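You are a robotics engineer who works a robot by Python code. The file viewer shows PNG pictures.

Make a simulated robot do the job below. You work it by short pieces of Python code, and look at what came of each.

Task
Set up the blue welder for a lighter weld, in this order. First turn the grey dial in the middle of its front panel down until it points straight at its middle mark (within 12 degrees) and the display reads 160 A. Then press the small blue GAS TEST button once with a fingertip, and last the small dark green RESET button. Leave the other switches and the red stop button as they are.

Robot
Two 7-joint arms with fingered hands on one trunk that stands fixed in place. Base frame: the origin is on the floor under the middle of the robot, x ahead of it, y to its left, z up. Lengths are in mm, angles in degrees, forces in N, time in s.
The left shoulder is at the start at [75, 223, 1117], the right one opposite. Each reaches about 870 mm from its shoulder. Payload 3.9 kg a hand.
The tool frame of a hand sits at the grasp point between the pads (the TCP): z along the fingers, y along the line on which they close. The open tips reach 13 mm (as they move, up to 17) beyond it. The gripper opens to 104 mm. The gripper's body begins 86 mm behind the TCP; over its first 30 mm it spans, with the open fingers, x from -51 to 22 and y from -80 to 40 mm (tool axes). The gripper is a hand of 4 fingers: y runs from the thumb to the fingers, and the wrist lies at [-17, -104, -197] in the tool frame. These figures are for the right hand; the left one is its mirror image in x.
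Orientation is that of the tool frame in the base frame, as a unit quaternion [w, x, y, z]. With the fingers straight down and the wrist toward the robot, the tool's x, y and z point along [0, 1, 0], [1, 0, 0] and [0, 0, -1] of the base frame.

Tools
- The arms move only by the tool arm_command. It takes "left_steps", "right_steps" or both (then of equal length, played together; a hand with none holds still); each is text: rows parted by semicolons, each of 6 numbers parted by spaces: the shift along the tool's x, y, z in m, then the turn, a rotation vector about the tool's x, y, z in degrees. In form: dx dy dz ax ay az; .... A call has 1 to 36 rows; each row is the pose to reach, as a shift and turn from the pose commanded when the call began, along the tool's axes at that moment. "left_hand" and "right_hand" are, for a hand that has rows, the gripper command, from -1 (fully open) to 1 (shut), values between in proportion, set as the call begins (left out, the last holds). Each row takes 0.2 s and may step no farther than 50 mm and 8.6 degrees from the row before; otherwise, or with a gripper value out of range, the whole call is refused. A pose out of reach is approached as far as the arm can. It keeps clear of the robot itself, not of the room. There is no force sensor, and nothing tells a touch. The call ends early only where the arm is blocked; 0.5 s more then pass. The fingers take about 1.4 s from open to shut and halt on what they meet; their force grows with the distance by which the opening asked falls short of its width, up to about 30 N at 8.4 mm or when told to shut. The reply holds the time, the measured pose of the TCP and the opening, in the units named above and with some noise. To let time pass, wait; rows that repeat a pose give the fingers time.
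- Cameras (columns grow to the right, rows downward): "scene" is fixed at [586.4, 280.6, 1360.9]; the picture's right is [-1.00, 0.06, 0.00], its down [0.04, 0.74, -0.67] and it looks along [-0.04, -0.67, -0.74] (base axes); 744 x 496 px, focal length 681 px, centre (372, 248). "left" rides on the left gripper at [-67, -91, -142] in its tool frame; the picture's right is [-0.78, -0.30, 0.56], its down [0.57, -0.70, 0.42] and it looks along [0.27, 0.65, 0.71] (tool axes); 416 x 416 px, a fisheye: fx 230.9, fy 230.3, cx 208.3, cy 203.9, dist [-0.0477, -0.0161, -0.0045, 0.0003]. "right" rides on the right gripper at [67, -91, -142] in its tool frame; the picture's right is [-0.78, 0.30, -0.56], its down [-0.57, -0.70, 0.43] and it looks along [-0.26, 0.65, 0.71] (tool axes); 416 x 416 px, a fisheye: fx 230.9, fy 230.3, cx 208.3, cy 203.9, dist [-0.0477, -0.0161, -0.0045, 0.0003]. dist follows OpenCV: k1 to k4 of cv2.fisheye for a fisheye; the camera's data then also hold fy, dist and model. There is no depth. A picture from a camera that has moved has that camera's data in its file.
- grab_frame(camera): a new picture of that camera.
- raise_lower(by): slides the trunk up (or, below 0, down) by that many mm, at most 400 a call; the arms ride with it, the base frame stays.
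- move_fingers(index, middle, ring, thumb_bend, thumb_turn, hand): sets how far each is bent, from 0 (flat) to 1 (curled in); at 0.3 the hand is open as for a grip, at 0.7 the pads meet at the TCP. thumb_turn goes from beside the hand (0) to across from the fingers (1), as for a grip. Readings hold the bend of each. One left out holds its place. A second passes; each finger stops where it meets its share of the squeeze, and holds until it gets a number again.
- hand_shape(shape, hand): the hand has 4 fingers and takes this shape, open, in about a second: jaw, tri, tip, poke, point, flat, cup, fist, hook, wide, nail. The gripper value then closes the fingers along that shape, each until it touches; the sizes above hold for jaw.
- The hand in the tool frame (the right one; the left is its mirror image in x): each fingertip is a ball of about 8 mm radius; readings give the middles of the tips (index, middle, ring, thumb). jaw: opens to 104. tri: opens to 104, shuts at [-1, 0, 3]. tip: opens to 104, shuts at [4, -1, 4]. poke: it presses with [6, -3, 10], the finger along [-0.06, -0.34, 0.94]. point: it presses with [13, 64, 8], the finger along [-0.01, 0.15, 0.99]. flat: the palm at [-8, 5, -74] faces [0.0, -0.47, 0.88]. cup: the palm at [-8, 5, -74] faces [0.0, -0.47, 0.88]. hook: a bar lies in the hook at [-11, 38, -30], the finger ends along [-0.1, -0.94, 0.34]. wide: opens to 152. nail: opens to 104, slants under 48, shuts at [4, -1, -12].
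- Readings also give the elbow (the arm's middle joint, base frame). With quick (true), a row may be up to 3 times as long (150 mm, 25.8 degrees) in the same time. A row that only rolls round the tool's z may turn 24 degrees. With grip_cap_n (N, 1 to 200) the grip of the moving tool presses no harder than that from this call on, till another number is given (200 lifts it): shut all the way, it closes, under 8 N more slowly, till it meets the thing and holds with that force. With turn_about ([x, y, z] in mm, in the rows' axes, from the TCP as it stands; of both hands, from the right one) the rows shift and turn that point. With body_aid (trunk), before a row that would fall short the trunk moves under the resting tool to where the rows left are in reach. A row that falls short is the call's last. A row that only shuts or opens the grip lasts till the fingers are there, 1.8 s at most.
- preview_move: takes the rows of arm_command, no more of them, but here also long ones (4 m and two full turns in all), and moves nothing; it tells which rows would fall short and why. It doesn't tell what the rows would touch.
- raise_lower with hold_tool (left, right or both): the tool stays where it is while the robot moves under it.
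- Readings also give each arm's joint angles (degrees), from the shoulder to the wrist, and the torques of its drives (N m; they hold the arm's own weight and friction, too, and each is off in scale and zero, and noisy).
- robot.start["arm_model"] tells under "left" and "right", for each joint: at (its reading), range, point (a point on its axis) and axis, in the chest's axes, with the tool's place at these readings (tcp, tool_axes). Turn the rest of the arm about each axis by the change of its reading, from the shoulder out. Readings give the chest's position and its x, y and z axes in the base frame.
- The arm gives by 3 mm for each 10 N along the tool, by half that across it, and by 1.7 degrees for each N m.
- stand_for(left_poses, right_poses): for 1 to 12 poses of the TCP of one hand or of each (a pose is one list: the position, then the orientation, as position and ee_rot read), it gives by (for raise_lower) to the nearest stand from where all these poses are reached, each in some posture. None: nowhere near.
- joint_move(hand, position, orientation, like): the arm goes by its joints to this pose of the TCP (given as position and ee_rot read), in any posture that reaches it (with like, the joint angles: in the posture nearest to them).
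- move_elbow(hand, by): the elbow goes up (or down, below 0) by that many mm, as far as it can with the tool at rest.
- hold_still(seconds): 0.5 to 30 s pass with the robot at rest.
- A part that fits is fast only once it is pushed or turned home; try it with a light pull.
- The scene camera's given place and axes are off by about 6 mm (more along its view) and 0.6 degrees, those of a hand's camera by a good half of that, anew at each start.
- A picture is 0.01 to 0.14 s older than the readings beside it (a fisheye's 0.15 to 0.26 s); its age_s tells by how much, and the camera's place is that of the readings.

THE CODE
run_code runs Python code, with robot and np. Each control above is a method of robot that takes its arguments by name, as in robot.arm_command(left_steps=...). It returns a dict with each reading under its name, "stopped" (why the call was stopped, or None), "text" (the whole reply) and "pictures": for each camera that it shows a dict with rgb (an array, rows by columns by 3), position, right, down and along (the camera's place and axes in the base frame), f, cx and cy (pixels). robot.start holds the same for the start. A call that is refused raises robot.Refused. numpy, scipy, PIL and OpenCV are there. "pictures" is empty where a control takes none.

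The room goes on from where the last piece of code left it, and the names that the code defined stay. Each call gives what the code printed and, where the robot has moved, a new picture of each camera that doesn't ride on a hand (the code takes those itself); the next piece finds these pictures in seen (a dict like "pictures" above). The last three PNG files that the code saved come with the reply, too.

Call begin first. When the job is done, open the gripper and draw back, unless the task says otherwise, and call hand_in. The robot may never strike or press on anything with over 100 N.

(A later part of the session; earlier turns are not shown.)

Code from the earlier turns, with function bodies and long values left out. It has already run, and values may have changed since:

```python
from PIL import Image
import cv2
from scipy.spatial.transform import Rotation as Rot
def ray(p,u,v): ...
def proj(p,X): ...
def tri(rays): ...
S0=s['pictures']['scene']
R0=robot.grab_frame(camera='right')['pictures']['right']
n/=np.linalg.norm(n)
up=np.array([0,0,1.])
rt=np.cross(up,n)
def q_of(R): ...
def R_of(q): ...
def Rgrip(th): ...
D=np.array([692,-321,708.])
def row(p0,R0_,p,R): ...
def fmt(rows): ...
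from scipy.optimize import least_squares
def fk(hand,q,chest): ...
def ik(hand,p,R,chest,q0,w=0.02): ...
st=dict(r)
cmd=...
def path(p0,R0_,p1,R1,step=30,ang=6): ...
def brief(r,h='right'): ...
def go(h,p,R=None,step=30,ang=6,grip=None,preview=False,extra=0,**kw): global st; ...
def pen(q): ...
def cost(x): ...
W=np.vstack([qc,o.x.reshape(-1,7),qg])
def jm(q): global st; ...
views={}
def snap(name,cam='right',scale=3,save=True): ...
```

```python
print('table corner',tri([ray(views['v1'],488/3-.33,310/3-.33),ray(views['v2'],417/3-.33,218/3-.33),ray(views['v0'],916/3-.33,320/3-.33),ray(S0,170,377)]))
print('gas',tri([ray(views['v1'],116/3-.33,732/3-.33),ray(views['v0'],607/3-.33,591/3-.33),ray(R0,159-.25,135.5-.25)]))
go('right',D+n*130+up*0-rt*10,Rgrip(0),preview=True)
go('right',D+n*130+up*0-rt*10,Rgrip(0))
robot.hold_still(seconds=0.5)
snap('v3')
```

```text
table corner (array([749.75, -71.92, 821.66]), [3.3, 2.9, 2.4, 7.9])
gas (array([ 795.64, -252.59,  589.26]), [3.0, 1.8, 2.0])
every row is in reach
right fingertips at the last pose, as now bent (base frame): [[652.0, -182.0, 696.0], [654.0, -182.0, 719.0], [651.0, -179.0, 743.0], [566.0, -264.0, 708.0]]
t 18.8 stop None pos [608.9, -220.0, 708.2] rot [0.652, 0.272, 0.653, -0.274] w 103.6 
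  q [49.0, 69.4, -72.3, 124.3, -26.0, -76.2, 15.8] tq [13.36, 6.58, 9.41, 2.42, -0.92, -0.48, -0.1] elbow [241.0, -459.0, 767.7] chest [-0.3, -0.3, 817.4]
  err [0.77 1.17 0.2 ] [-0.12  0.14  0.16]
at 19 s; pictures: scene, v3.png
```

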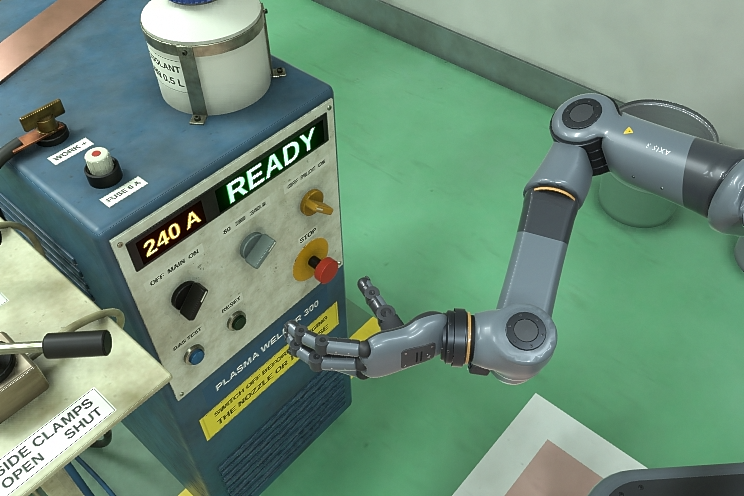

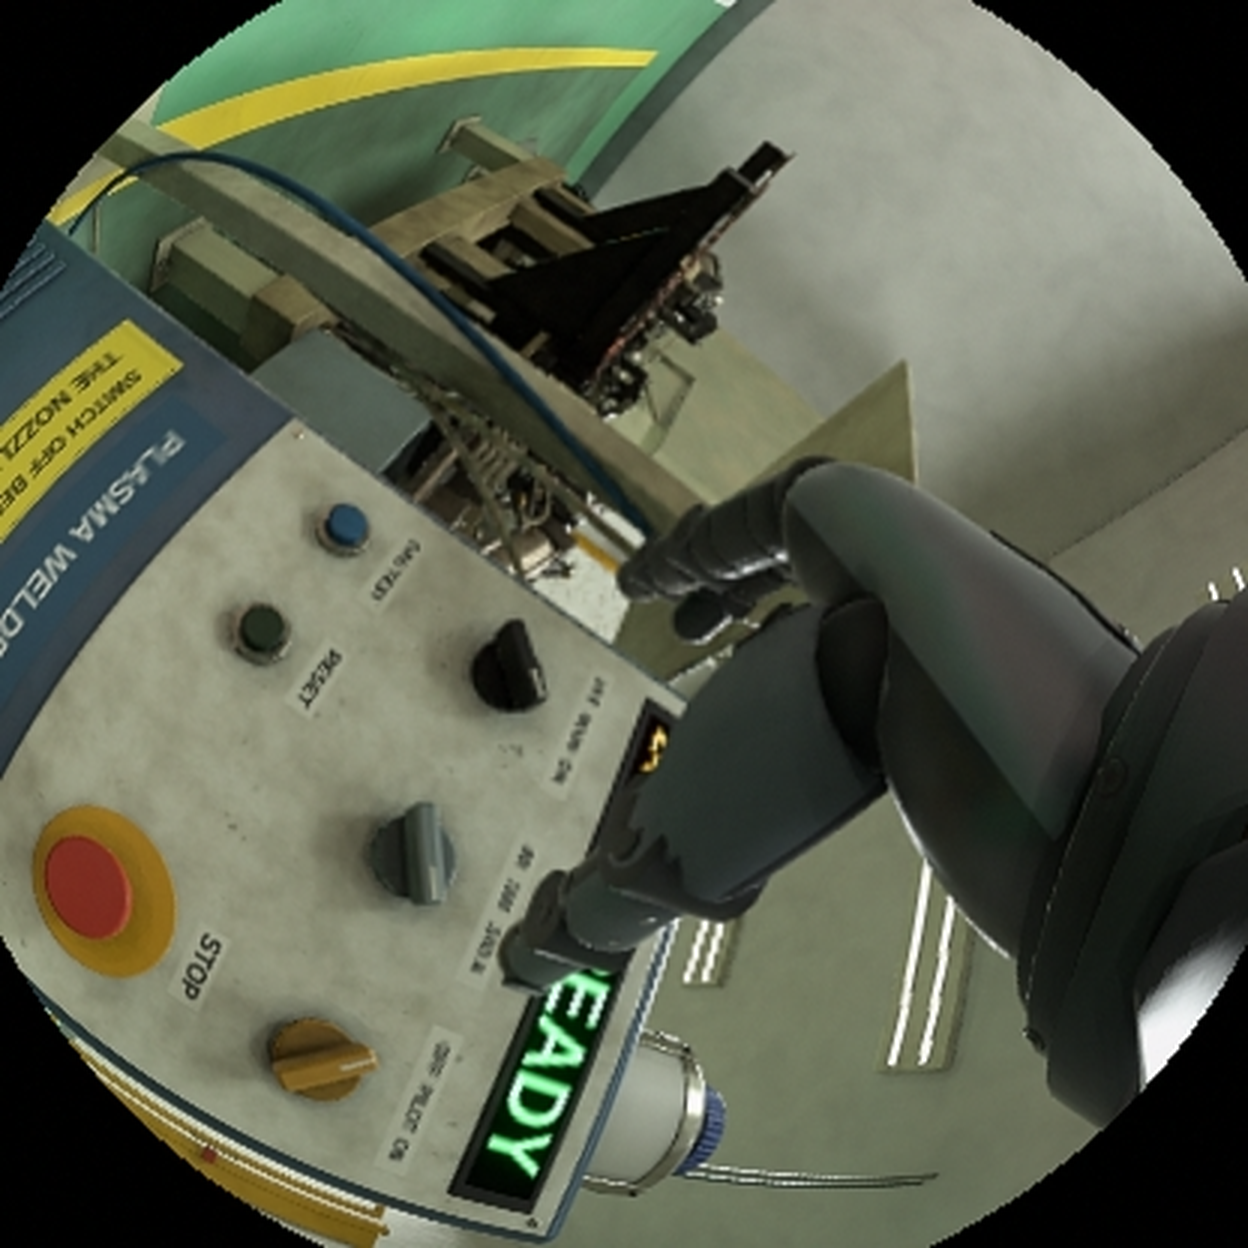

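```python
views['S']=S0; views['R0']=R0
obs3={'v0':dict(gas=(607,591),reset=(631,688),sBL=(514,571),sBR=(600,1052),kTL=(386,600),kBL=(300,609),kBR=(313,1053),kTR=(425,1054)),
'v1':dict(gas=(116,732),reset=(173,867),stop=(347,1120),sBL=(15,715),sBR=(329,1216),sTL=(438,549),sTR=(680,958),dBL=(379,581),dTL=(437,561),dBR=(628,993)),
'v2':dict(reset=(53,912),sTL=(367,533),sTR=(669,1027),dBL=(296,568),dTL=(368,545),dBR=(607,1072),dTR=(658,1024)),
'v3':dict(gas=(347,523),reset=(262,627),stop=(85,887),sBL=(299,435),sTR=(533,1223),dBL=(645,698),dBR=(447,1193),dTR=(531,1213),kTL=(182,364),kBL=(128,320))}
OBS=[]
# pixel coordinates: continuous, with pixel centres at +0.5 -> subtract 0.5 for index coordinates
for v,dd in obs3.items():
    for k,(a,b) in dd.items(): OBS.append((v,k,np.array([a/3-.5,b/3-.5])))
for k,(a,b) in dict(gas=(386,1064),reset=(556,930),stop=(908,725),sTL=(79,619),sTR=(917,69),sBL=(326,1215),sBR=(959,692),dTL=(103,616),dBL=(148,728),dTR=(907,90),dBR=(915,198),kTR=(948,845),kBR=(957,934)).items():
    OBS.append(('S',k,np.array([100+a/4-.5,90+b/4-.5])))
for k,(a,b) in dict(gas=(318,271),reset=(332,316),stop=(341,419)).items(): OBS.append(('R0',k,np.array([a/2-.5,b/2-.5])))
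def corr(p,c):
    Rc=np.column_stack([p['right'],p['down'],p['along']]); U,_,Vt=np.linalg.svd(Rc);Rc=U@Vt
    R2=Rc@Rot.from_rotvec(np.radians(c[3:6])).as_matrix()
    o=dict(p);o['position']=np.array(p['position'])+Rc@c[:3];o['right'],o['down'],o['along']=R2.T
    return o
def BA(OBS):
    names=sorted({k for _,k,_ in OBS}); vs=sorted({v for v,_,_ in OBS if v!='S'})
    X0=np.array([tri([ray(views[v],*uv) for v,kk,uv in OBS if kk==k])[0] for k in names])
    def cams(x):
        C={'S':corr(views['S'],x[6:12])}
        for i,v in enumerate(vs): C[v]=corr(views[v],x[:6]+x[12+6*i:18+6*i])
        return C
    m=12+6*len(vs)
    def f(x):
        C=cams(x);X=dict(zip(names,x[m:].reshape(-1,3)))
        return np.r_[np.concatenate([(proj(C[v],X[k])-uv)/0.5 for v,k,uv in OBS]),x[:3]/3,x[3:6]/.35,x[6:9]/6,x[9:12]/.6,x[12:m]/np.tile([.4,.4,.4,.08,.08,.08],len(vs))]
    o=least_squares(f,np.r_[np.zeros(m),X0.ravel()],loss='soft_l1',f_scale=2)
    cov=np.linalg.inv(o.jac.T@o.jac);sd=np.sqrt(np.diag(cov))
    print('hand',o.x[:6],sd[:6],'\nscene',o.x[6:12],'rms px',np.sqrt(np.mean(o.fun[:2*len(OBS)]**2))*.5)
    X=dict(zip(names,o.x[m:].reshape(-1,3)))
    for i,k in enumerate(names): print(k,X[k],sd[m+3*i:m+3*i+3])
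    return X,cams(o.x),o.x[:6],o.x[6:12]
X,C,hc,sc=BA(OBS)
Pp=np.array([X[k] for k in X if k[0]=='s' and k!='stop']);c0=Pp.mean(0)
nn=np.linalg.svd(Pp-c0)[2][2];nn*=np.sign(nn@n);print('normal',nn.round(4)*100,c0)
for k in X: print(k,(X[k]-c0)@np.column_stack([np.cross(up,nn),up,nn]))
```

```text
hand [ 0.64 -1.08 -3.6   0.07  0.19 -0.29] [1.52 1.43 1.03 0.15 0.2  0.21] 
scene [-0.84 -7.25  1.28 -0.04 -0.05  0.59] rms px 0.31154879161182314
dBL [ 820.28 -236.83  786.4 ] [1.74 1.17 1.21]
dBR [ 601.12 -454.38  786.5 ] [1.35 1.94 1.11]
dTL [ 820.31 -236.99  832.12] [1.73 1.25 1.4 ]
dTR [ 601.03 -453.87  831.08] [1.36 1.98 1.2 ]
gas [ 794.67 -251.36  590.82] [1.79 1.1  1.02]
kBL [ 823.89 -241.66  372.11] [5.66 1.74 2.88]
kBR [ 604.77 -450.58  374.01] [2.22 2.35 2.22]
kTL [ 816.18 -241.23  438.71] [5.01 1.53 2.08]
kTR [ 605.47 -451.56  438.43] [2.01 2.12 1.78]
reset [ 741.17 -304.91  589.94] [1.63 1.16 0.94]
sBL [ 825.29 -232.72  530.21] [2.02 1.19 1.19]
sBR [ 596.99 -457.48  529.86] [1.66 1.9  1.34]
sTL [ 824.86 -232.08  836.08] [1.75 1.26 1.48]
sTR [ 597.11 -459.34  835.33] [1.35 1.98 1.2 ]
stop [ 615.06 -389.93  589.88] [1.38 1.48 1.11]
normal [-70.4   71.02   0.11] [ 711.06 -345.41  682.87]
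dBL [-154.    103.54    0.34]
dBR [154.8  103.64   0.11]
dTL [-153.91  149.25    0.25]
dTR [154.51 148.22   0.58]
gas [-125.59  -92.05    7.84]
kBL [-153.16 -310.76   -6.07]
kBR [ 149.53 -308.86   -0.2 ]
kTL [-147.99 -244.16   -0.26]
kTR [ 149.73 -244.44   -1.32]
reset [-49.89 -92.93   7.47]
sBL [-160.45 -152.66   -0.54]
sBR [ 159.91 -153.01    0.54]
sTL [-160.6   153.21    0.54]
sTR [161.14 152.46  -0.54]
stop [ 99.52 -92.99  35.87]
at 19 s; pictures: none, as the robot has not moved
```

```python
n=np.array([nn[0],nn[1],0]);n/=np.linalg.norm(n);rt=np.cross(up,n)
def PW(u,v,h): return c0+rt*u+up*v+n*h
def WP(X): return (np.array(X)-c0)@np.column_stack([rt,up,n])
def projN(p,X):
    X=X-p['position'];x,y,z=X@p['right'],X@p['down'],X@p['along']
    if p.get('model')=='fisheye':
        r=np.hypot(x,y); t=np.arctan2(r,z);k=p['dist']
        td=t*(1+k[0]*t**2+k[1]*t**4+k[2]*t**6+k[3]*t**8)
        return p['cx']+p['f']*td*x/r,p['cy']+p['fy']*td*y/r
    return p['cx']+p['f']*x/z,p['cy']+p['f']*y/z
def rect(p,uc,vc,h,half=50,sc_=5,grid=True):
    N=int(2*half*sc_);a=(np.arange(N)+.5)/sc_-half
    U,V=np.meshgrid(uc+a,vc-a)
    Xw=c0+U[...,None]*rt+V[...,None]*up+n*h
    mx,my=projN(p,Xw)
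    im=cv2.remap(p['rgb'],mx.astype('f4'),my.astype('f4'),cv2.INTER_CUBIC)
    if grid:
        for g in np.arange(-half,half+1,10):
            for g2 in np.arange(-half,half+1,10):
                cv2.circle(im,(int((g+half)*sc_),int((g2+half)*sc_)),3 if g==0 and g2==0 else 1,(255,0,0),-1)
    return im
for v in C: print(v,WP(C[v]['position']))
Image.fromarray(np.vstack([np.hstack([rect(C[v],0,27,h,50,4) for v in ['v1','v2','v3','S']]) for h in (0,15,30)])).save('a.png')
```

```text
S [-348.07  681.98  527.6 ]
R0 [263.04 339.53 311.46]
v0 [ 149.24 -166.59  372.83]
v1 [-17.87 -89.44 375.43]
v2 [-17.14 -17.78 316.75]
v3 [ 78.1  -41.61 306.55]
at 19 s; pictures: a.png
```

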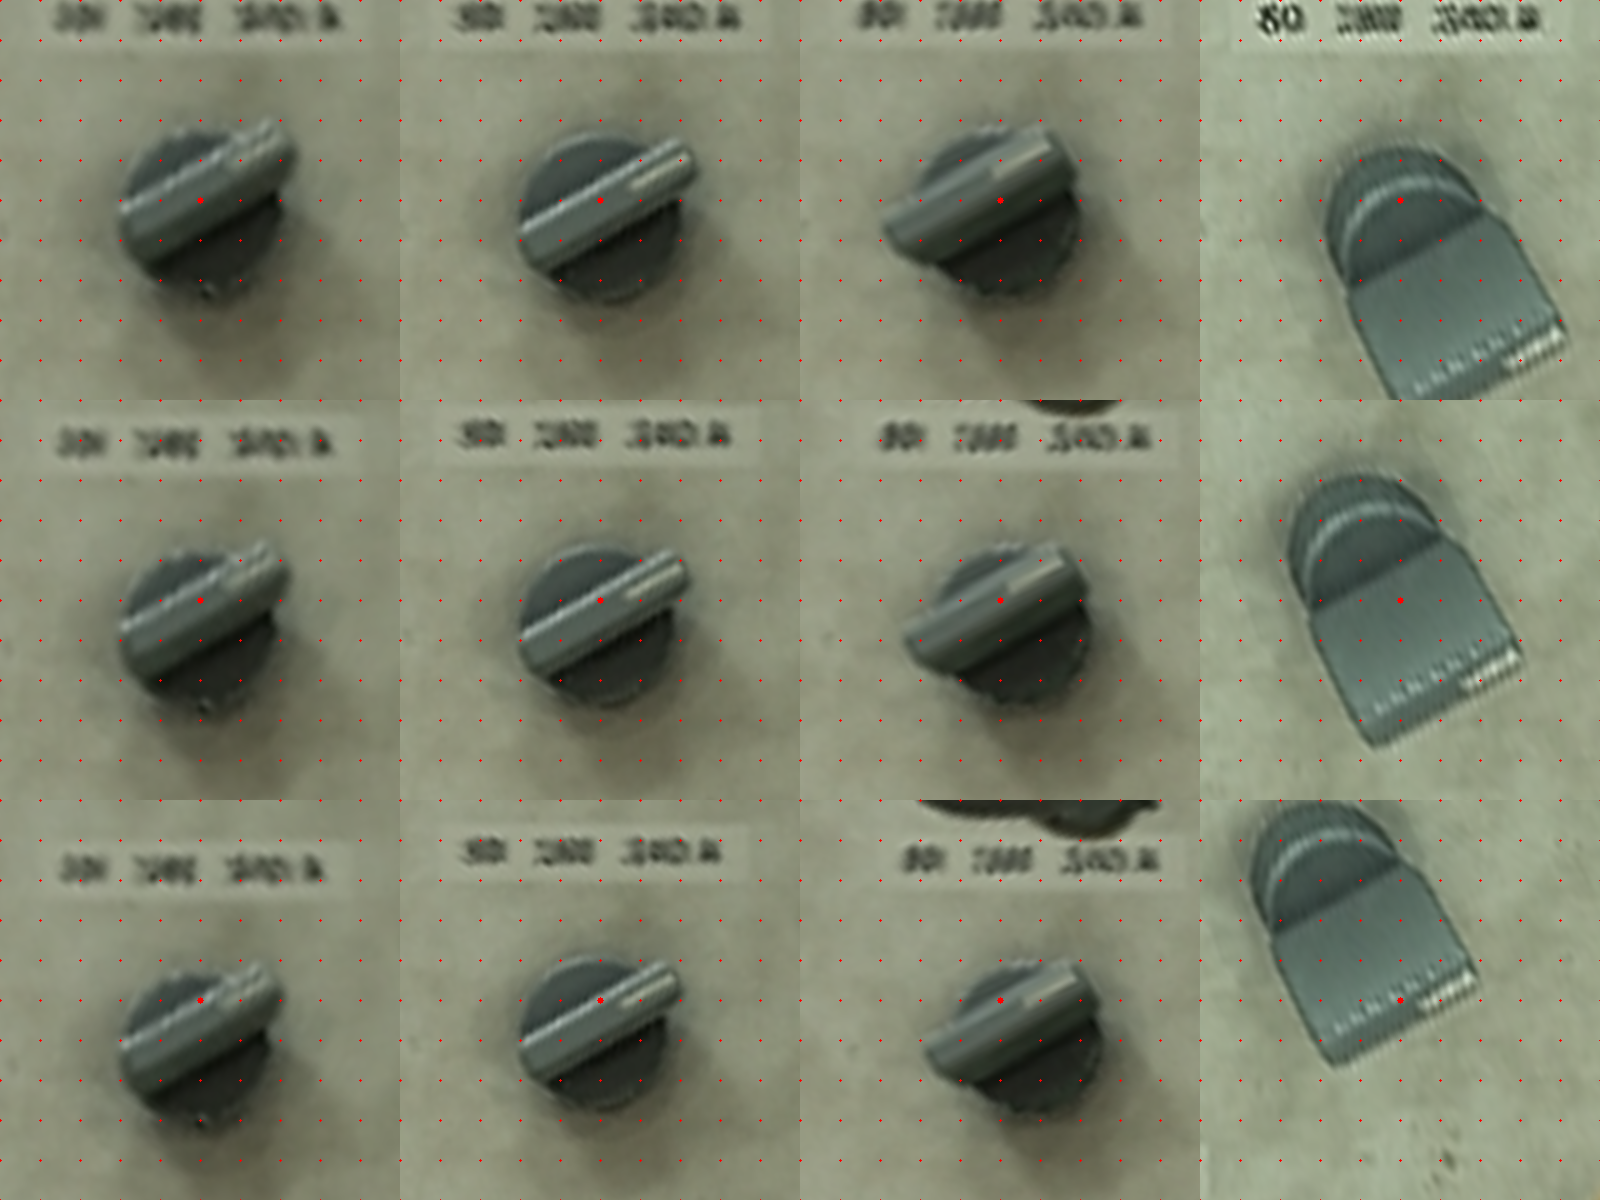

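```python
r=robot.hand_shape(shape='tri',hand='right');print(r['right_fingertips'],r['right_width'],r['right_bend'])
DV=22.2
go('right',PW(0,DV,110),Rgrip(60),grip=0.2)
print(st['right_fingertips'],st['right_bend'])
go('right',PW(0,DV,65),Rgrip(60),step=15)
print(st['right_fingertips'],st['right_bend'])
robot.hold_still(seconds=0.5)
def mark(p,pts,name,scale=3,crop=None):
    im=cv2.resize(p['rgb'],None,fx=scale,fy=scale,interpolation=cv2.INTER_CUBIC)
    for P in pts:
        uv=(proj(p,P)+.5)*scale
        cv2.circle(im,(int(uv[0]),int(uv[1])),3,(255,0,0),-1)
    if crop: im=im[crop[1]*scale:crop[3]*scale,crop[0]*scale:crop[2]*scale]
    Image.fromarray(im).save(name)
def tips(r=None):
    r=r or st
    return np.array(r['right_position'])+np.array(r['right_fingertips'])@R_of(r['right_ee_rot']).T
p=snap('v4',save=False)
blade=[PW(a*np.sin(np.radians(60)),DV+a*np.cos(np.radians(60)),30) for a in (-20,0,20)]
mark(corr(p,hc),blade+list(tips()),'a.png',5,(60,140,290,370))
print(WP(tips()))
```

```text
[[11.7, 59.3, 3.4], [-11.0, 59.9, 4.1], [-29.8, -7.2, -48.6], [-0.2, -59.6, 1.2]] 103.7 [0.3, 0.3, 0.91, 0.3, 0.98]
t 22.8 stop None pos [632.7, -267.2, 704.1] rot [0.7, 0.562, 0.431, 0.091] w 41.8 
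  q [37.9, 58.0, -65.0, 99.7, -62.3, -87.3, 78.7] tq [13.88, 7.18, 8.99, 2.96, -0.45, -0.6, -0.12] elbow [238.0, -438.8, 701.6] chest [0.4, -0.2, 818.0]
  err [-0.93  0.08 -0.97] [0.08 0.19 0.15]
[[9.5, 28.5, 4.2], [-11.2, 29.2, 4.2], [-29.8, -6.9, -52.7], [0.0, -29.3, 3.4]] [0.54, 0.54, 0.95, 0.54, 1.0]
t 23.8 stop None pos [665.8, -299.8, 705.9] rot [0.701, 0.561, 0.431, 0.089] w 41.8 
  q [40.1, 59.5, -64.8, 93.5, -60.5, -82.9, 83.9] tq [14.3, 8.07, 9.48, 2.64, -0.3, -0.57, -0.07] elbow [243.4, -438.2, 712.3] chest [0.4, -0.1, 817.7]
  err [ 0.49 -0.56  0.83] [-0.16  0.26  0.02]
[[9.5, 28.5, 4.2], [-11.2, 29.2, 4.2], [-29.8, -6.9, -52.7], [0.0, -29.3, 3.4]] [0.54, 0.54, 0.95, 0.54, 1.0]
[[-22.54  42.84  60.04]
 [ -5.02  53.89  60.02]
 [ 29.27  32.17 116.93]
 [ 14.82  -2.27  60.88]]
at 24 s; pictures: scene, a.png
```

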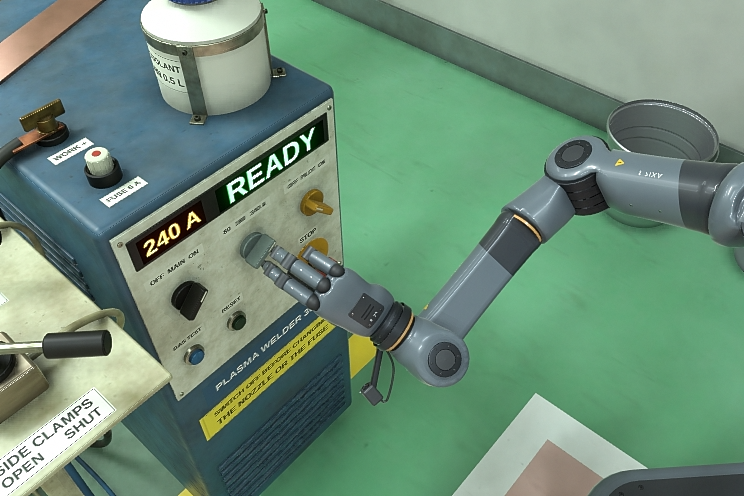

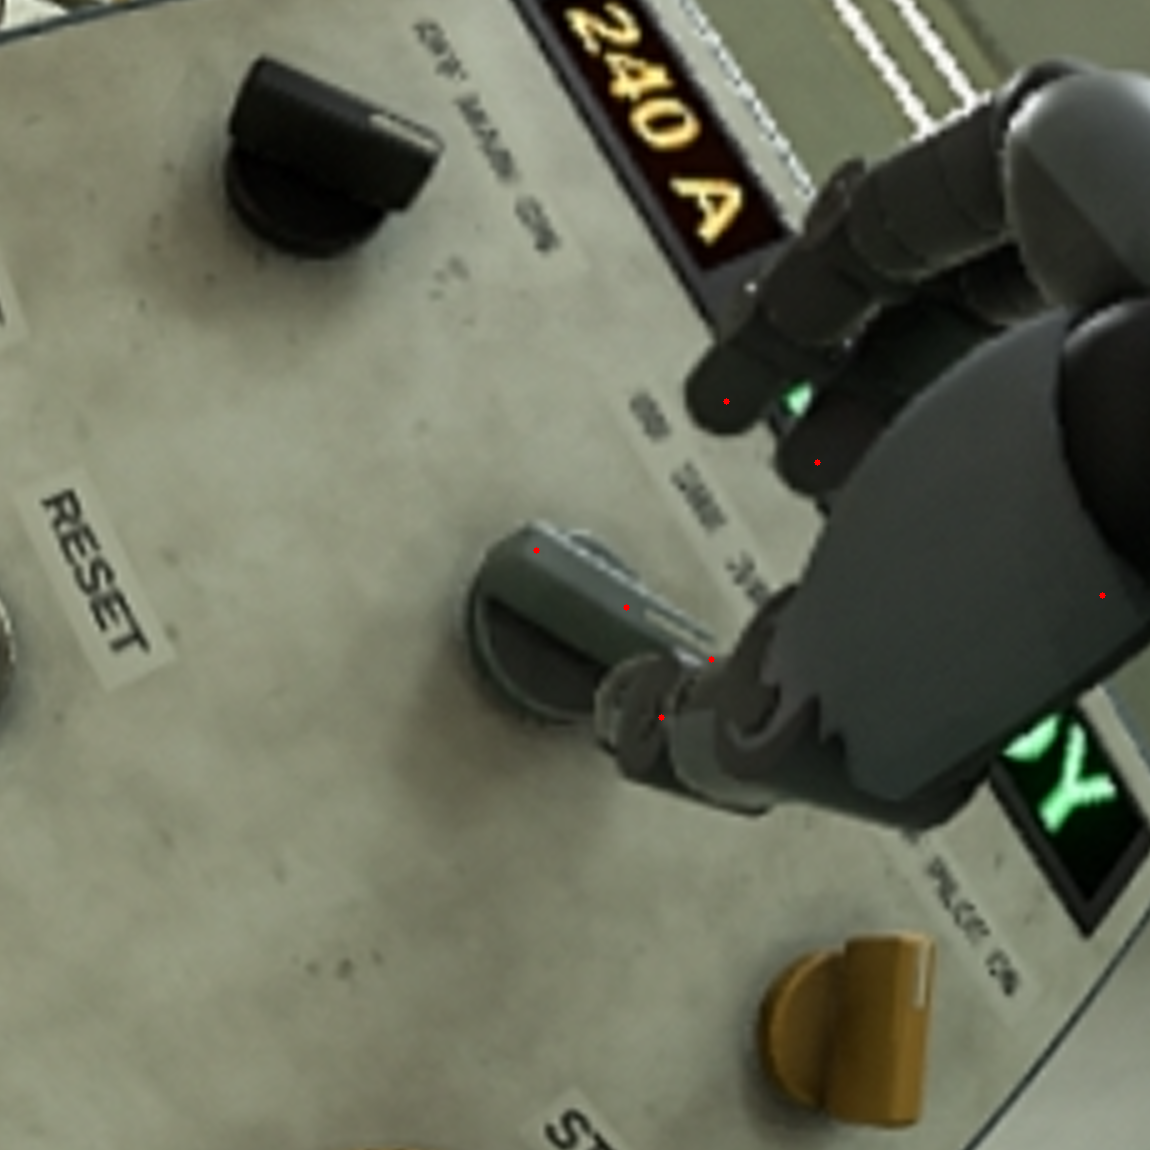

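```python
p0,R0_=cmd['right']
print(robot.preview_move(right_steps=fmt([row(p0,R0_,PW(0,DV,23),Rgrip(t)) for t in (60,50,40,30,20,10,0,-10)]))['text'])
go('right',PW(0,DV,23),Rgrip(60),step=7)
robot.hold_still(seconds=0.5)
p=snap('v5',save=False)
mark(corr(p,hc),blade+list(tips()),'a.png',5,(60,140,290,370))
print(WP(tips()))
sp=robot.grab_frame(camera='scene')['pictures']['scene']
mark(corr(sp,sc),blade+list(tips()),'b.png',6,(190,170,370,330))
```

```text
every row is in reach
right fingertips at the last pose, as now bent (base frame): [[716.0, -314.0, 691.0], [719.0, -310.0, 711.0], [656.0, -293.0, 736.0], [676.0, -352.0, 710.0]]
t 26.2 stop None pos [694.2, -330.3, 705.9] rot [0.701, 0.561, 0.431, 0.089] w 41.8 
  q [41.4, 59.7, -63.9, 86.7, -60.3, -78.0, 88.9] tq [15.86, 7.73, 9.6, 1.78, -0.22, -0.61, -0.04] elbow [245.4, -437.9, 715.3] chest [0.4, -0.1, 817.7]
  err [-0.67 -1.23  0.83] [-0.16  0.26  0.02]
[[-21.24  42.84  18.39]
 [ -3.72  53.89  18.37]
 [ 30.57  32.17  75.28]
 [ 16.12  -2.27  19.22]]
at 27 s; pictures: scene, a.png, b.png
```

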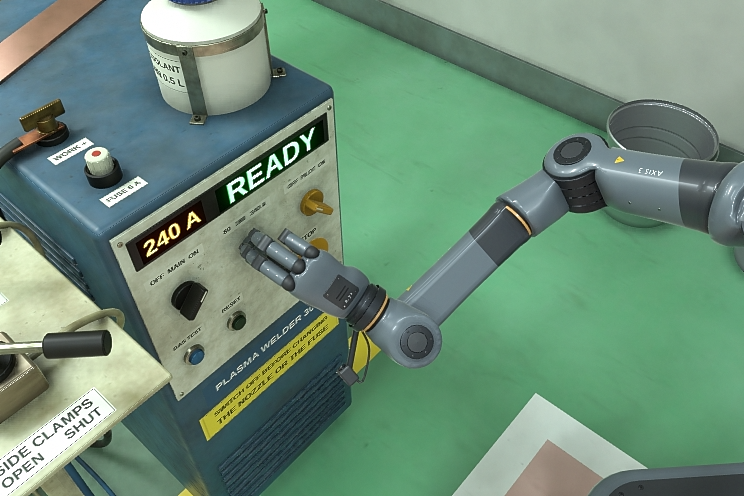

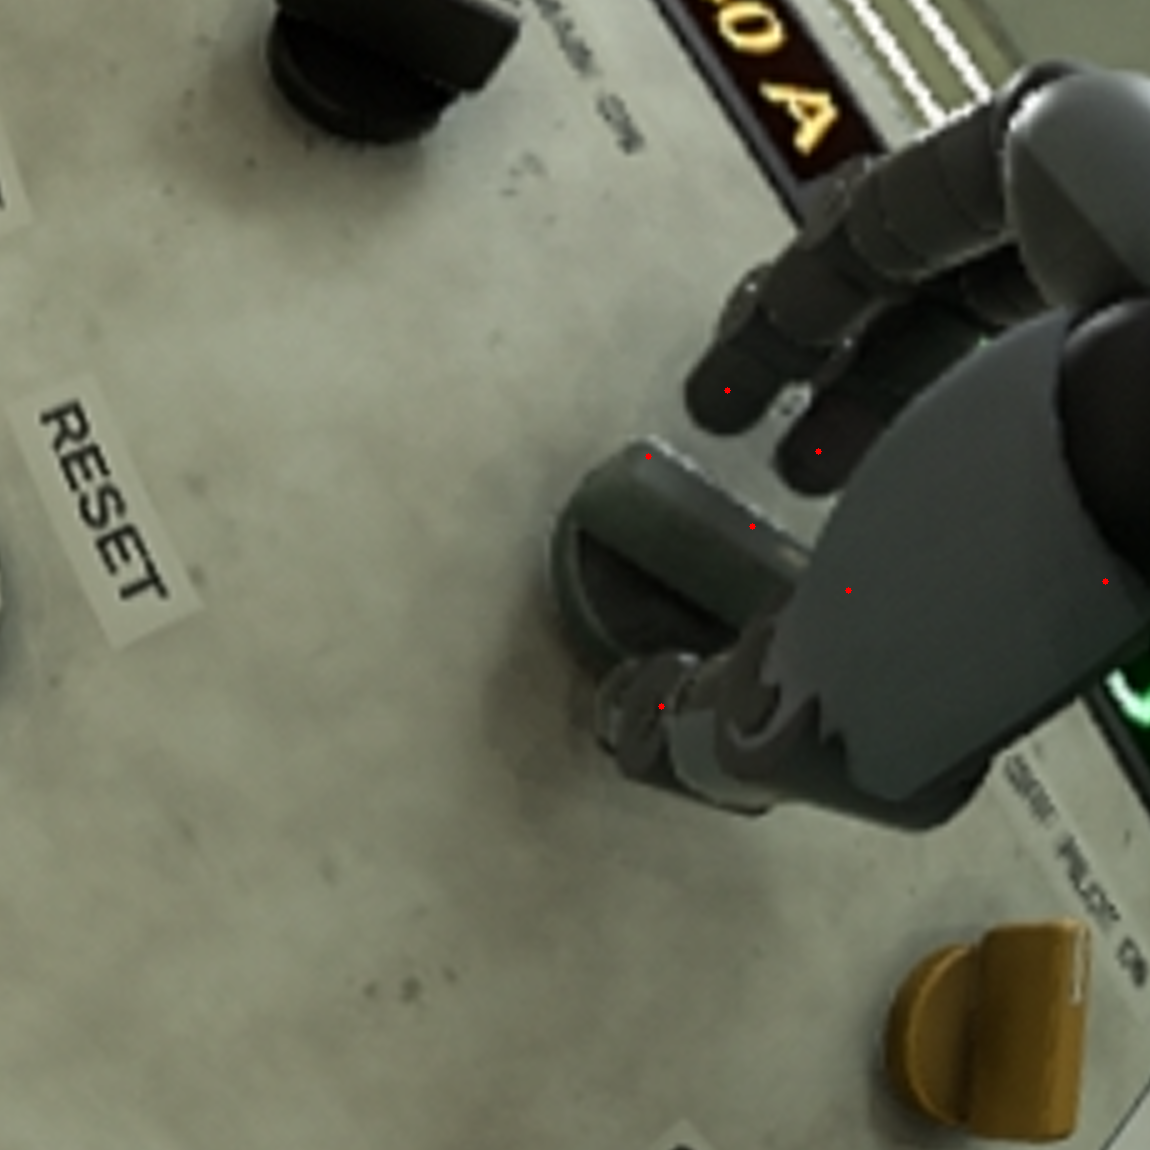

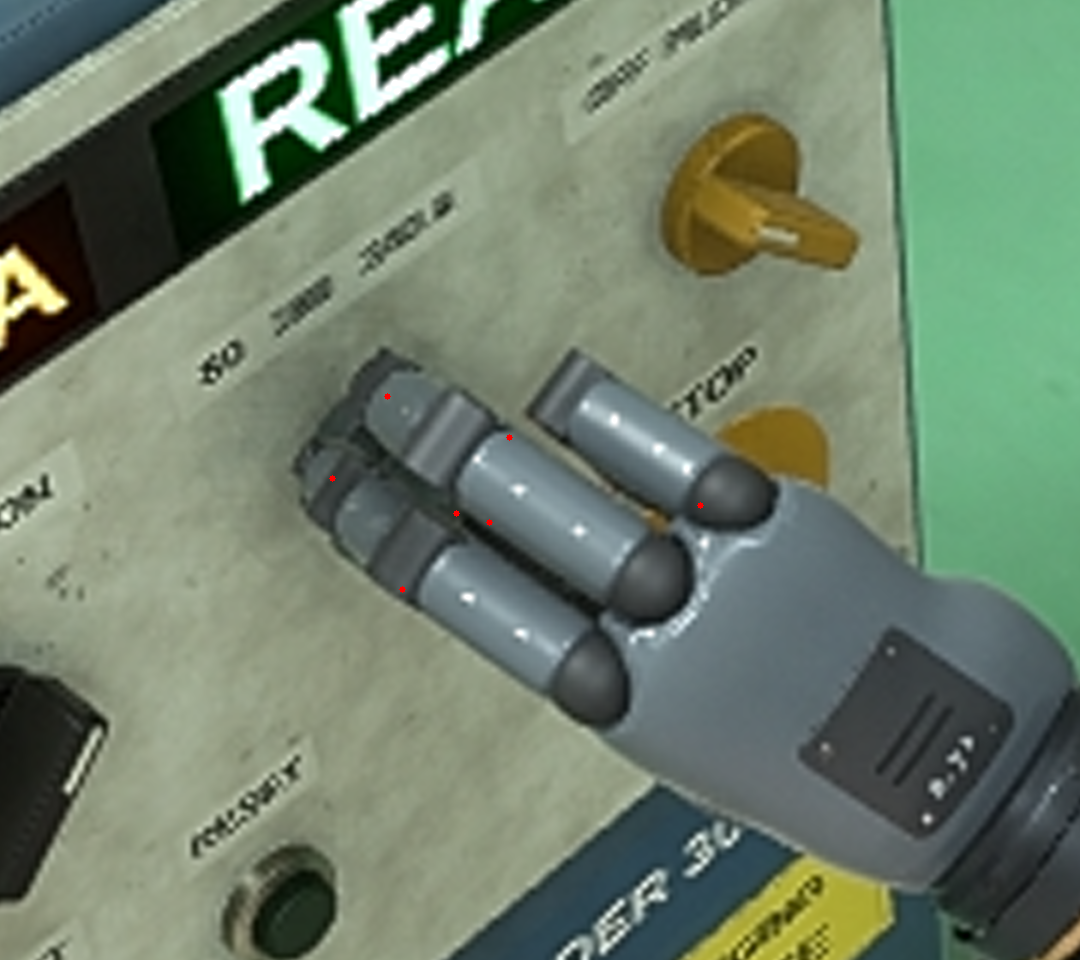

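```python
go('right',PW(0,DV,23.5),Rgrip(60),grip=1,grip_cap_n=18,extra=6)
print(st['right_fingertips'],st['right_bend']);print(WP(tips()))
robot.hold_still(seconds=0.5)
p=snap('v6',save=False)
mark(corr(p,hc),blade+list(tips()),'a.png',5,(60,140,290,370))
```

```text
t 29.5 stop None pos [695.1, -329.1, 705.7] rot [0.701, 0.561, 0.431, 0.089] w 4.8 
  q [41.4, 59.7, -63.9, 86.7, -60.4, -78.0, 88.9] tq [13.66, 7.88, 8.16, 1.86, 0.06, -0.58, -0.07] elbow [245.4, -437.9, 715.3] chest [0.3, 0.0, 817.7]
  err [ 0.58 -0.38  0.63] [-0.16  0.26  0.02]
[[7.6, 10.1, 3.7], [-10.6, 10.2, 3.3], [-29.2, -4.6, -62.8], [-0.2, -11.0, 1.9]] [0.68, 0.68, 1.0, 0.68, 1.0]
[[-11.8   27.71  19.12]
 [  3.86  36.98  19.5 ]
 [ 27.42  33.66  85.6 ]
 [  5.58  13.43  20.93]]
at 30 s; pictures: scene, a.png
```

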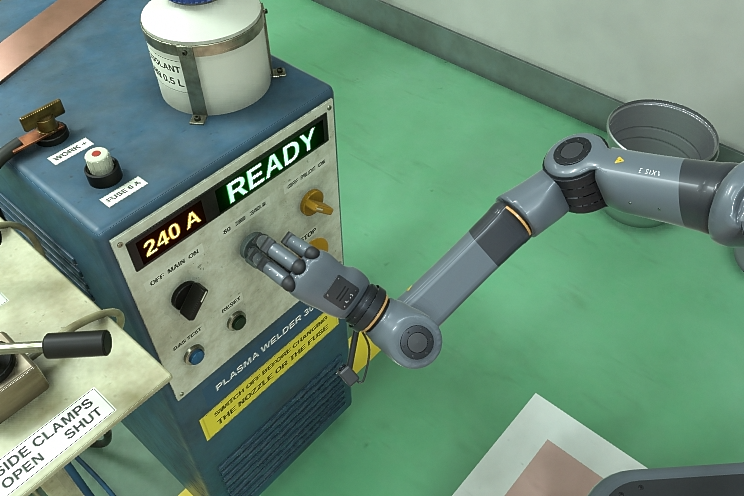

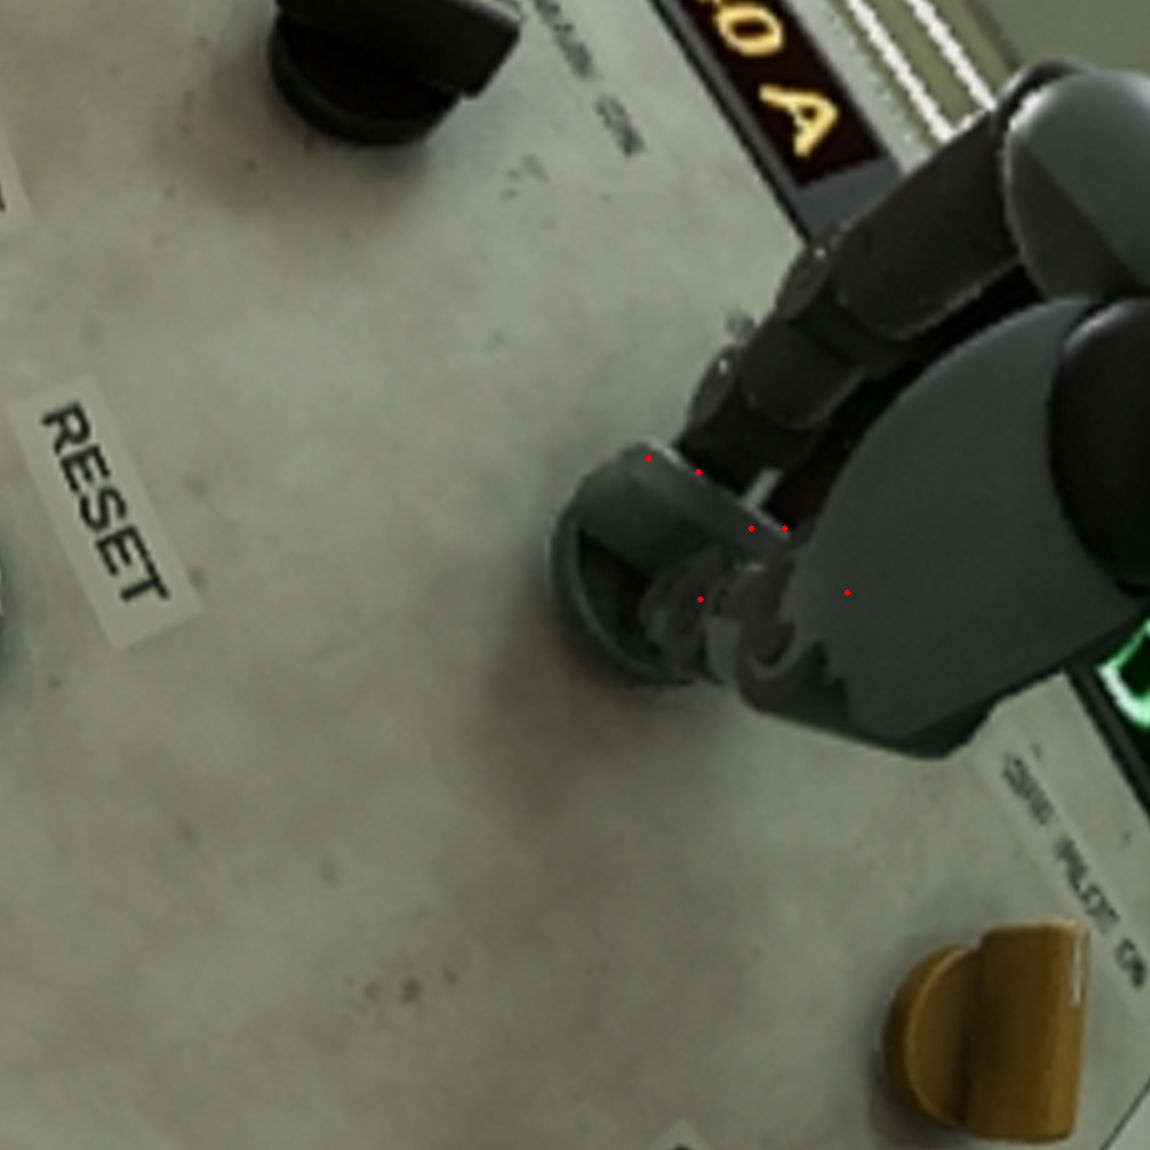

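```python
def bladepts(a,h=30): return [PW(t*np.sin(np.radians(a)),DV+t*np.cos(np.radians(a)),h) for t in (-20,-10,0,10,20)]
go('right',PW(0,DV,23.5),Rgrip(30),ang=3)
print(st['right_fingertips'],st['right_bend'])
robot.hold_still(seconds=0.5)
p=snap('v7',save=False)
mark(corr(p,hc),bladepts(30),'a.png',5,(60,140,290,370))
```

```text
t 32.7 stop None pos [694.5, -328.7, 707.3] rot [0.702, 0.432, 0.559, -0.092] w 4.2 
  q [44.5, 70.7, -67.7, 97.6, -49.4, -63.2, 63.0] tq [12.96, 8.31, 7.73, 1.23, 0.08, -0.22, -0.06] elbow [229.4, -464.8, 762.0] chest [-1.0, -0.1, 816.0]
  err [-0.02  0.02  2.23] [ 0.07 -0.25  0.09]
[[7.3, 10.1, 3.8], [-10.9, 9.2, 4.0], [-30.2, -4.8, -63.5], [-0.2, -11.0, 1.9]] [0.67, 0.69, 1.0, 0.68, 1.0]
at 33 s; pictures: scene, a.png
```

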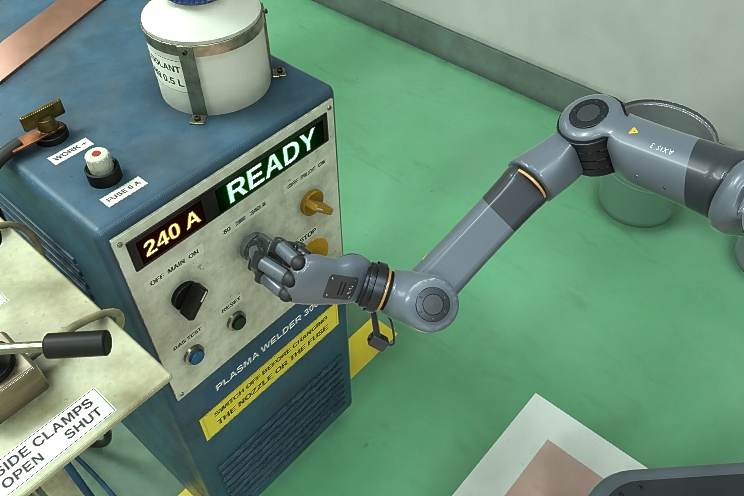

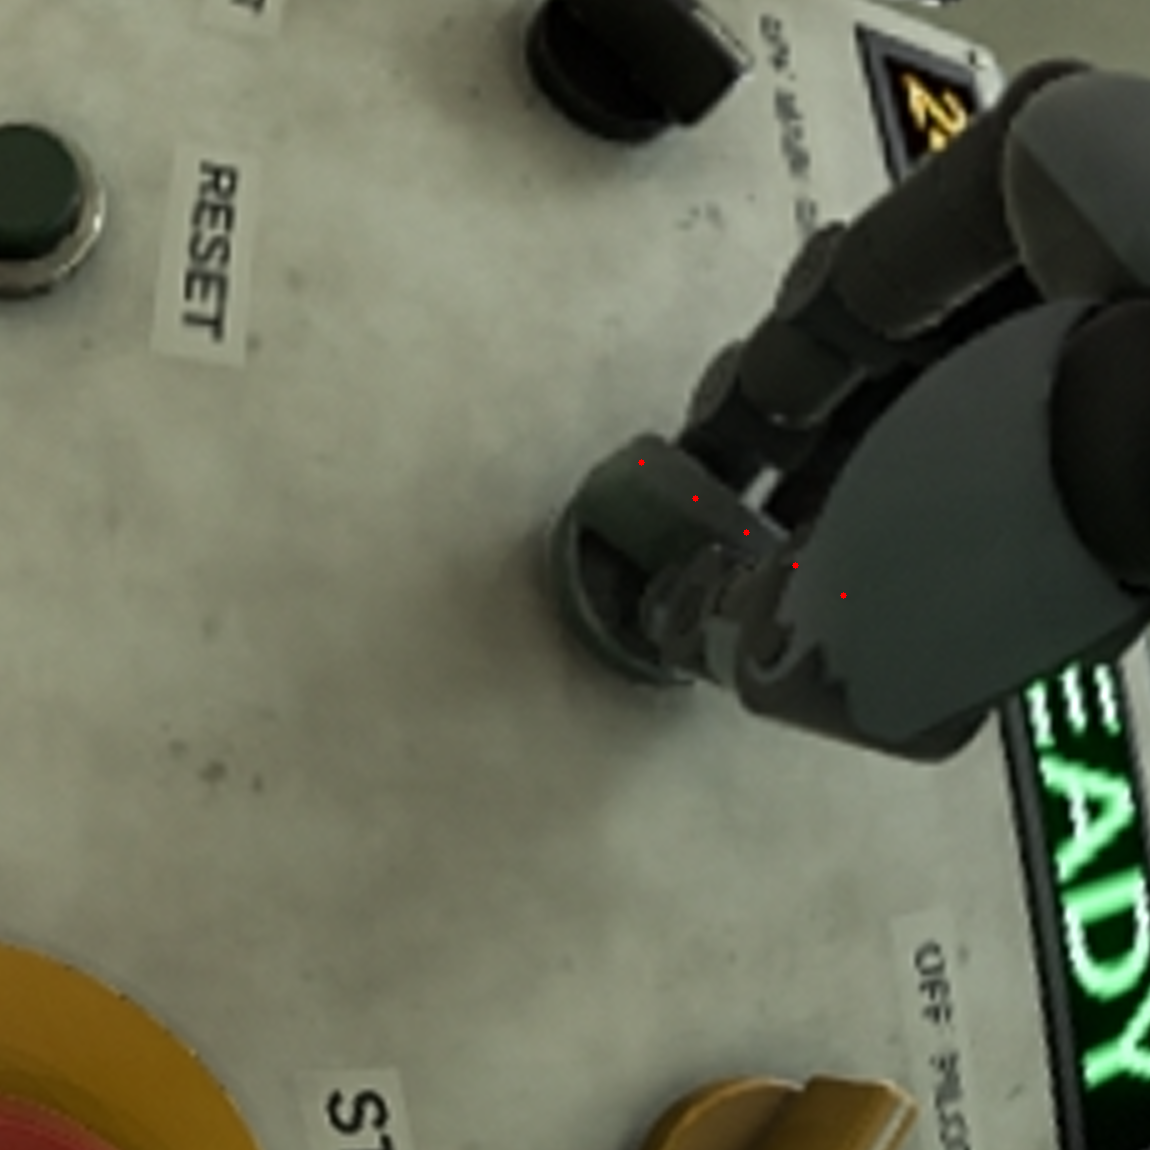

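```python
go('right',PW(0,DV,23.5),Rgrip(-3),ang=3)
print(st['right_fingertips'],st['right_bend'])
robot.hold_still(seconds=0.5)
p=snap('v8',save=False)
mark(corr(p,hc),bladepts(0),'a.png',5,(60,140,290,370))
```

```text
t 35.7 stop None pos [695.6, -327.2, 706.4] rot [0.647, 0.252, 0.66, -0.286] w 5.2 
  q [52.2, 78.2, -72.4, 106.9, -24.4, -51.9, 24.3] tq [11.5, 9.03, 7.55, 1.03, 0.03, -0.85, -0.08] elbow [222.9, -477.1, 803.9] chest [0.7, -0.7, 816.3]
  err [1.08 1.52 1.33] [-0.02 -0.09  0.51]
[[7.3, 10.1, 3.8], [-11.0, 9.9, 3.9], [-30.5, -4.0, -64.3], [-1.2, -11.2, 2.2]] [0.68, 0.68, 1.0, 0.67, 1.0]
at 36 s; pictures: scene, a.png
```

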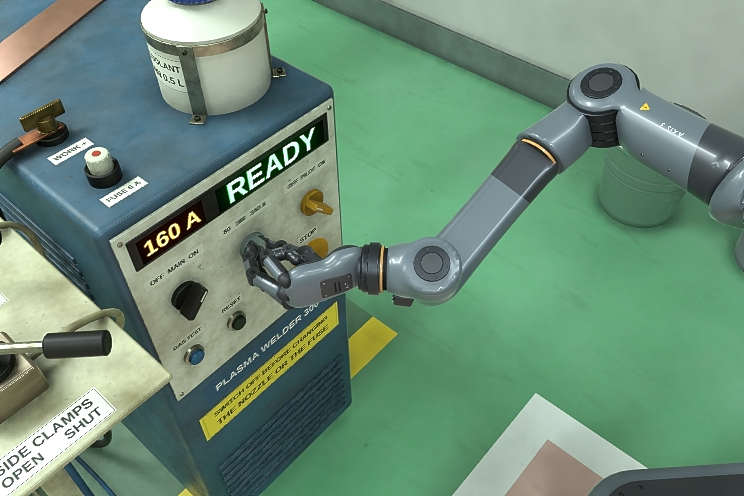

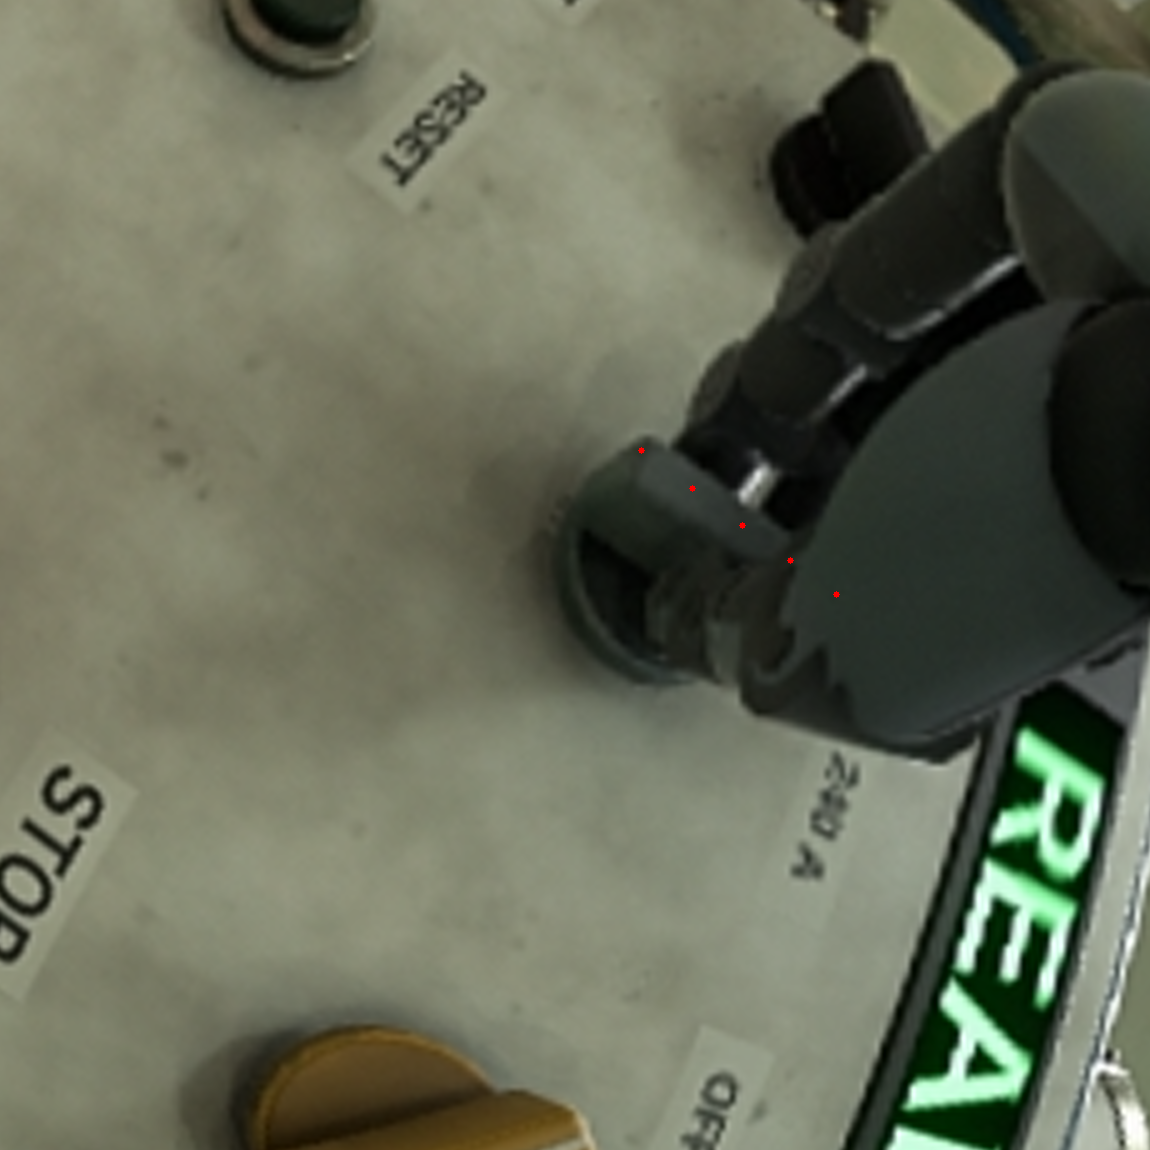

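```python
go('right',PW(0,DV,23.5),Rgrip(-3),grip=0.2,extra=4)
print(st['right_fingertips'])
if st['right_width']>30:
    go('right',PW(0,DV,90),Rgrip(-3),step=12)
    go('right',PW(-30,DV+20,130),Rgrip(10),step=20)
    robot.hold_still(seconds=0.5)
    p=snap('v9')
    sp=robot.grab_frame(camera='scene')['pictures']['scene']
    Image.fromarray(np.hstack([rect(corr(p,hc),0,DV+10,30,50,6),rect(corr(sp,sc),0,DV+10,30,50,6)])).save('a.png')
```

```text
t 38.3 stop None pos [694.3, -330.1, 705.4] rot [0.645, 0.254, 0.66, -0.289] w 43.4 
  q [54.2, 78.7, -75.1, 107.2, -24.2, -52.9, 25.4] tq [14.2, 7.89, 10.31, 0.09, -0.59, -0.66, -0.1] elbow [222.8, -477.4, 809.4] chest [0.4, -1.0, 816.2]
  err [-0.22 -1.38  0.33] [-0.04  0.08  0.07]
[[9.8, 28.8, 3.0], [-11.1, 28.6, 4.0], [-30.3, -6.8, -54.1], [-0.9, -29.6, 2.3]]
t 39.9 stop None pos [646.7, -281.6, 705.3] rot [0.645, 0.254, 0.66, -0.289] w 43.4 
  q [52.6, 78.1, -75.1, 118.5, -23.3, -63.9, 21.0] tq [13.28, 7.4, 9.65, 0.72, -0.84, -0.62, -0.11] elbow [221.9, -478.1, 805.8] chest [0.4, -0.9, 816.2]
  err [-1.01 -0.11  0.23] [-0.04  0.08  0.07]
t 41.0 stop None pos [640.8, -231.3, 725.0] rot [0.673, 0.329, 0.627, -0.213] w 43.4 
  q [51.6, 69.3, -72.6, 117.6, -30.4, -72.5, 27.9] tq [13.63, 6.34, 9.58, 1.52, -0.88, -0.49, -0.03] elbow [247.4, -459.3, 775.9] chest [0.4, -1.0, 816.2]
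  err [-0.05  0.66 -0.07] [0.21 0.04 0.  ]
at 41 s; pictures: scene, v9.png, a.png
```

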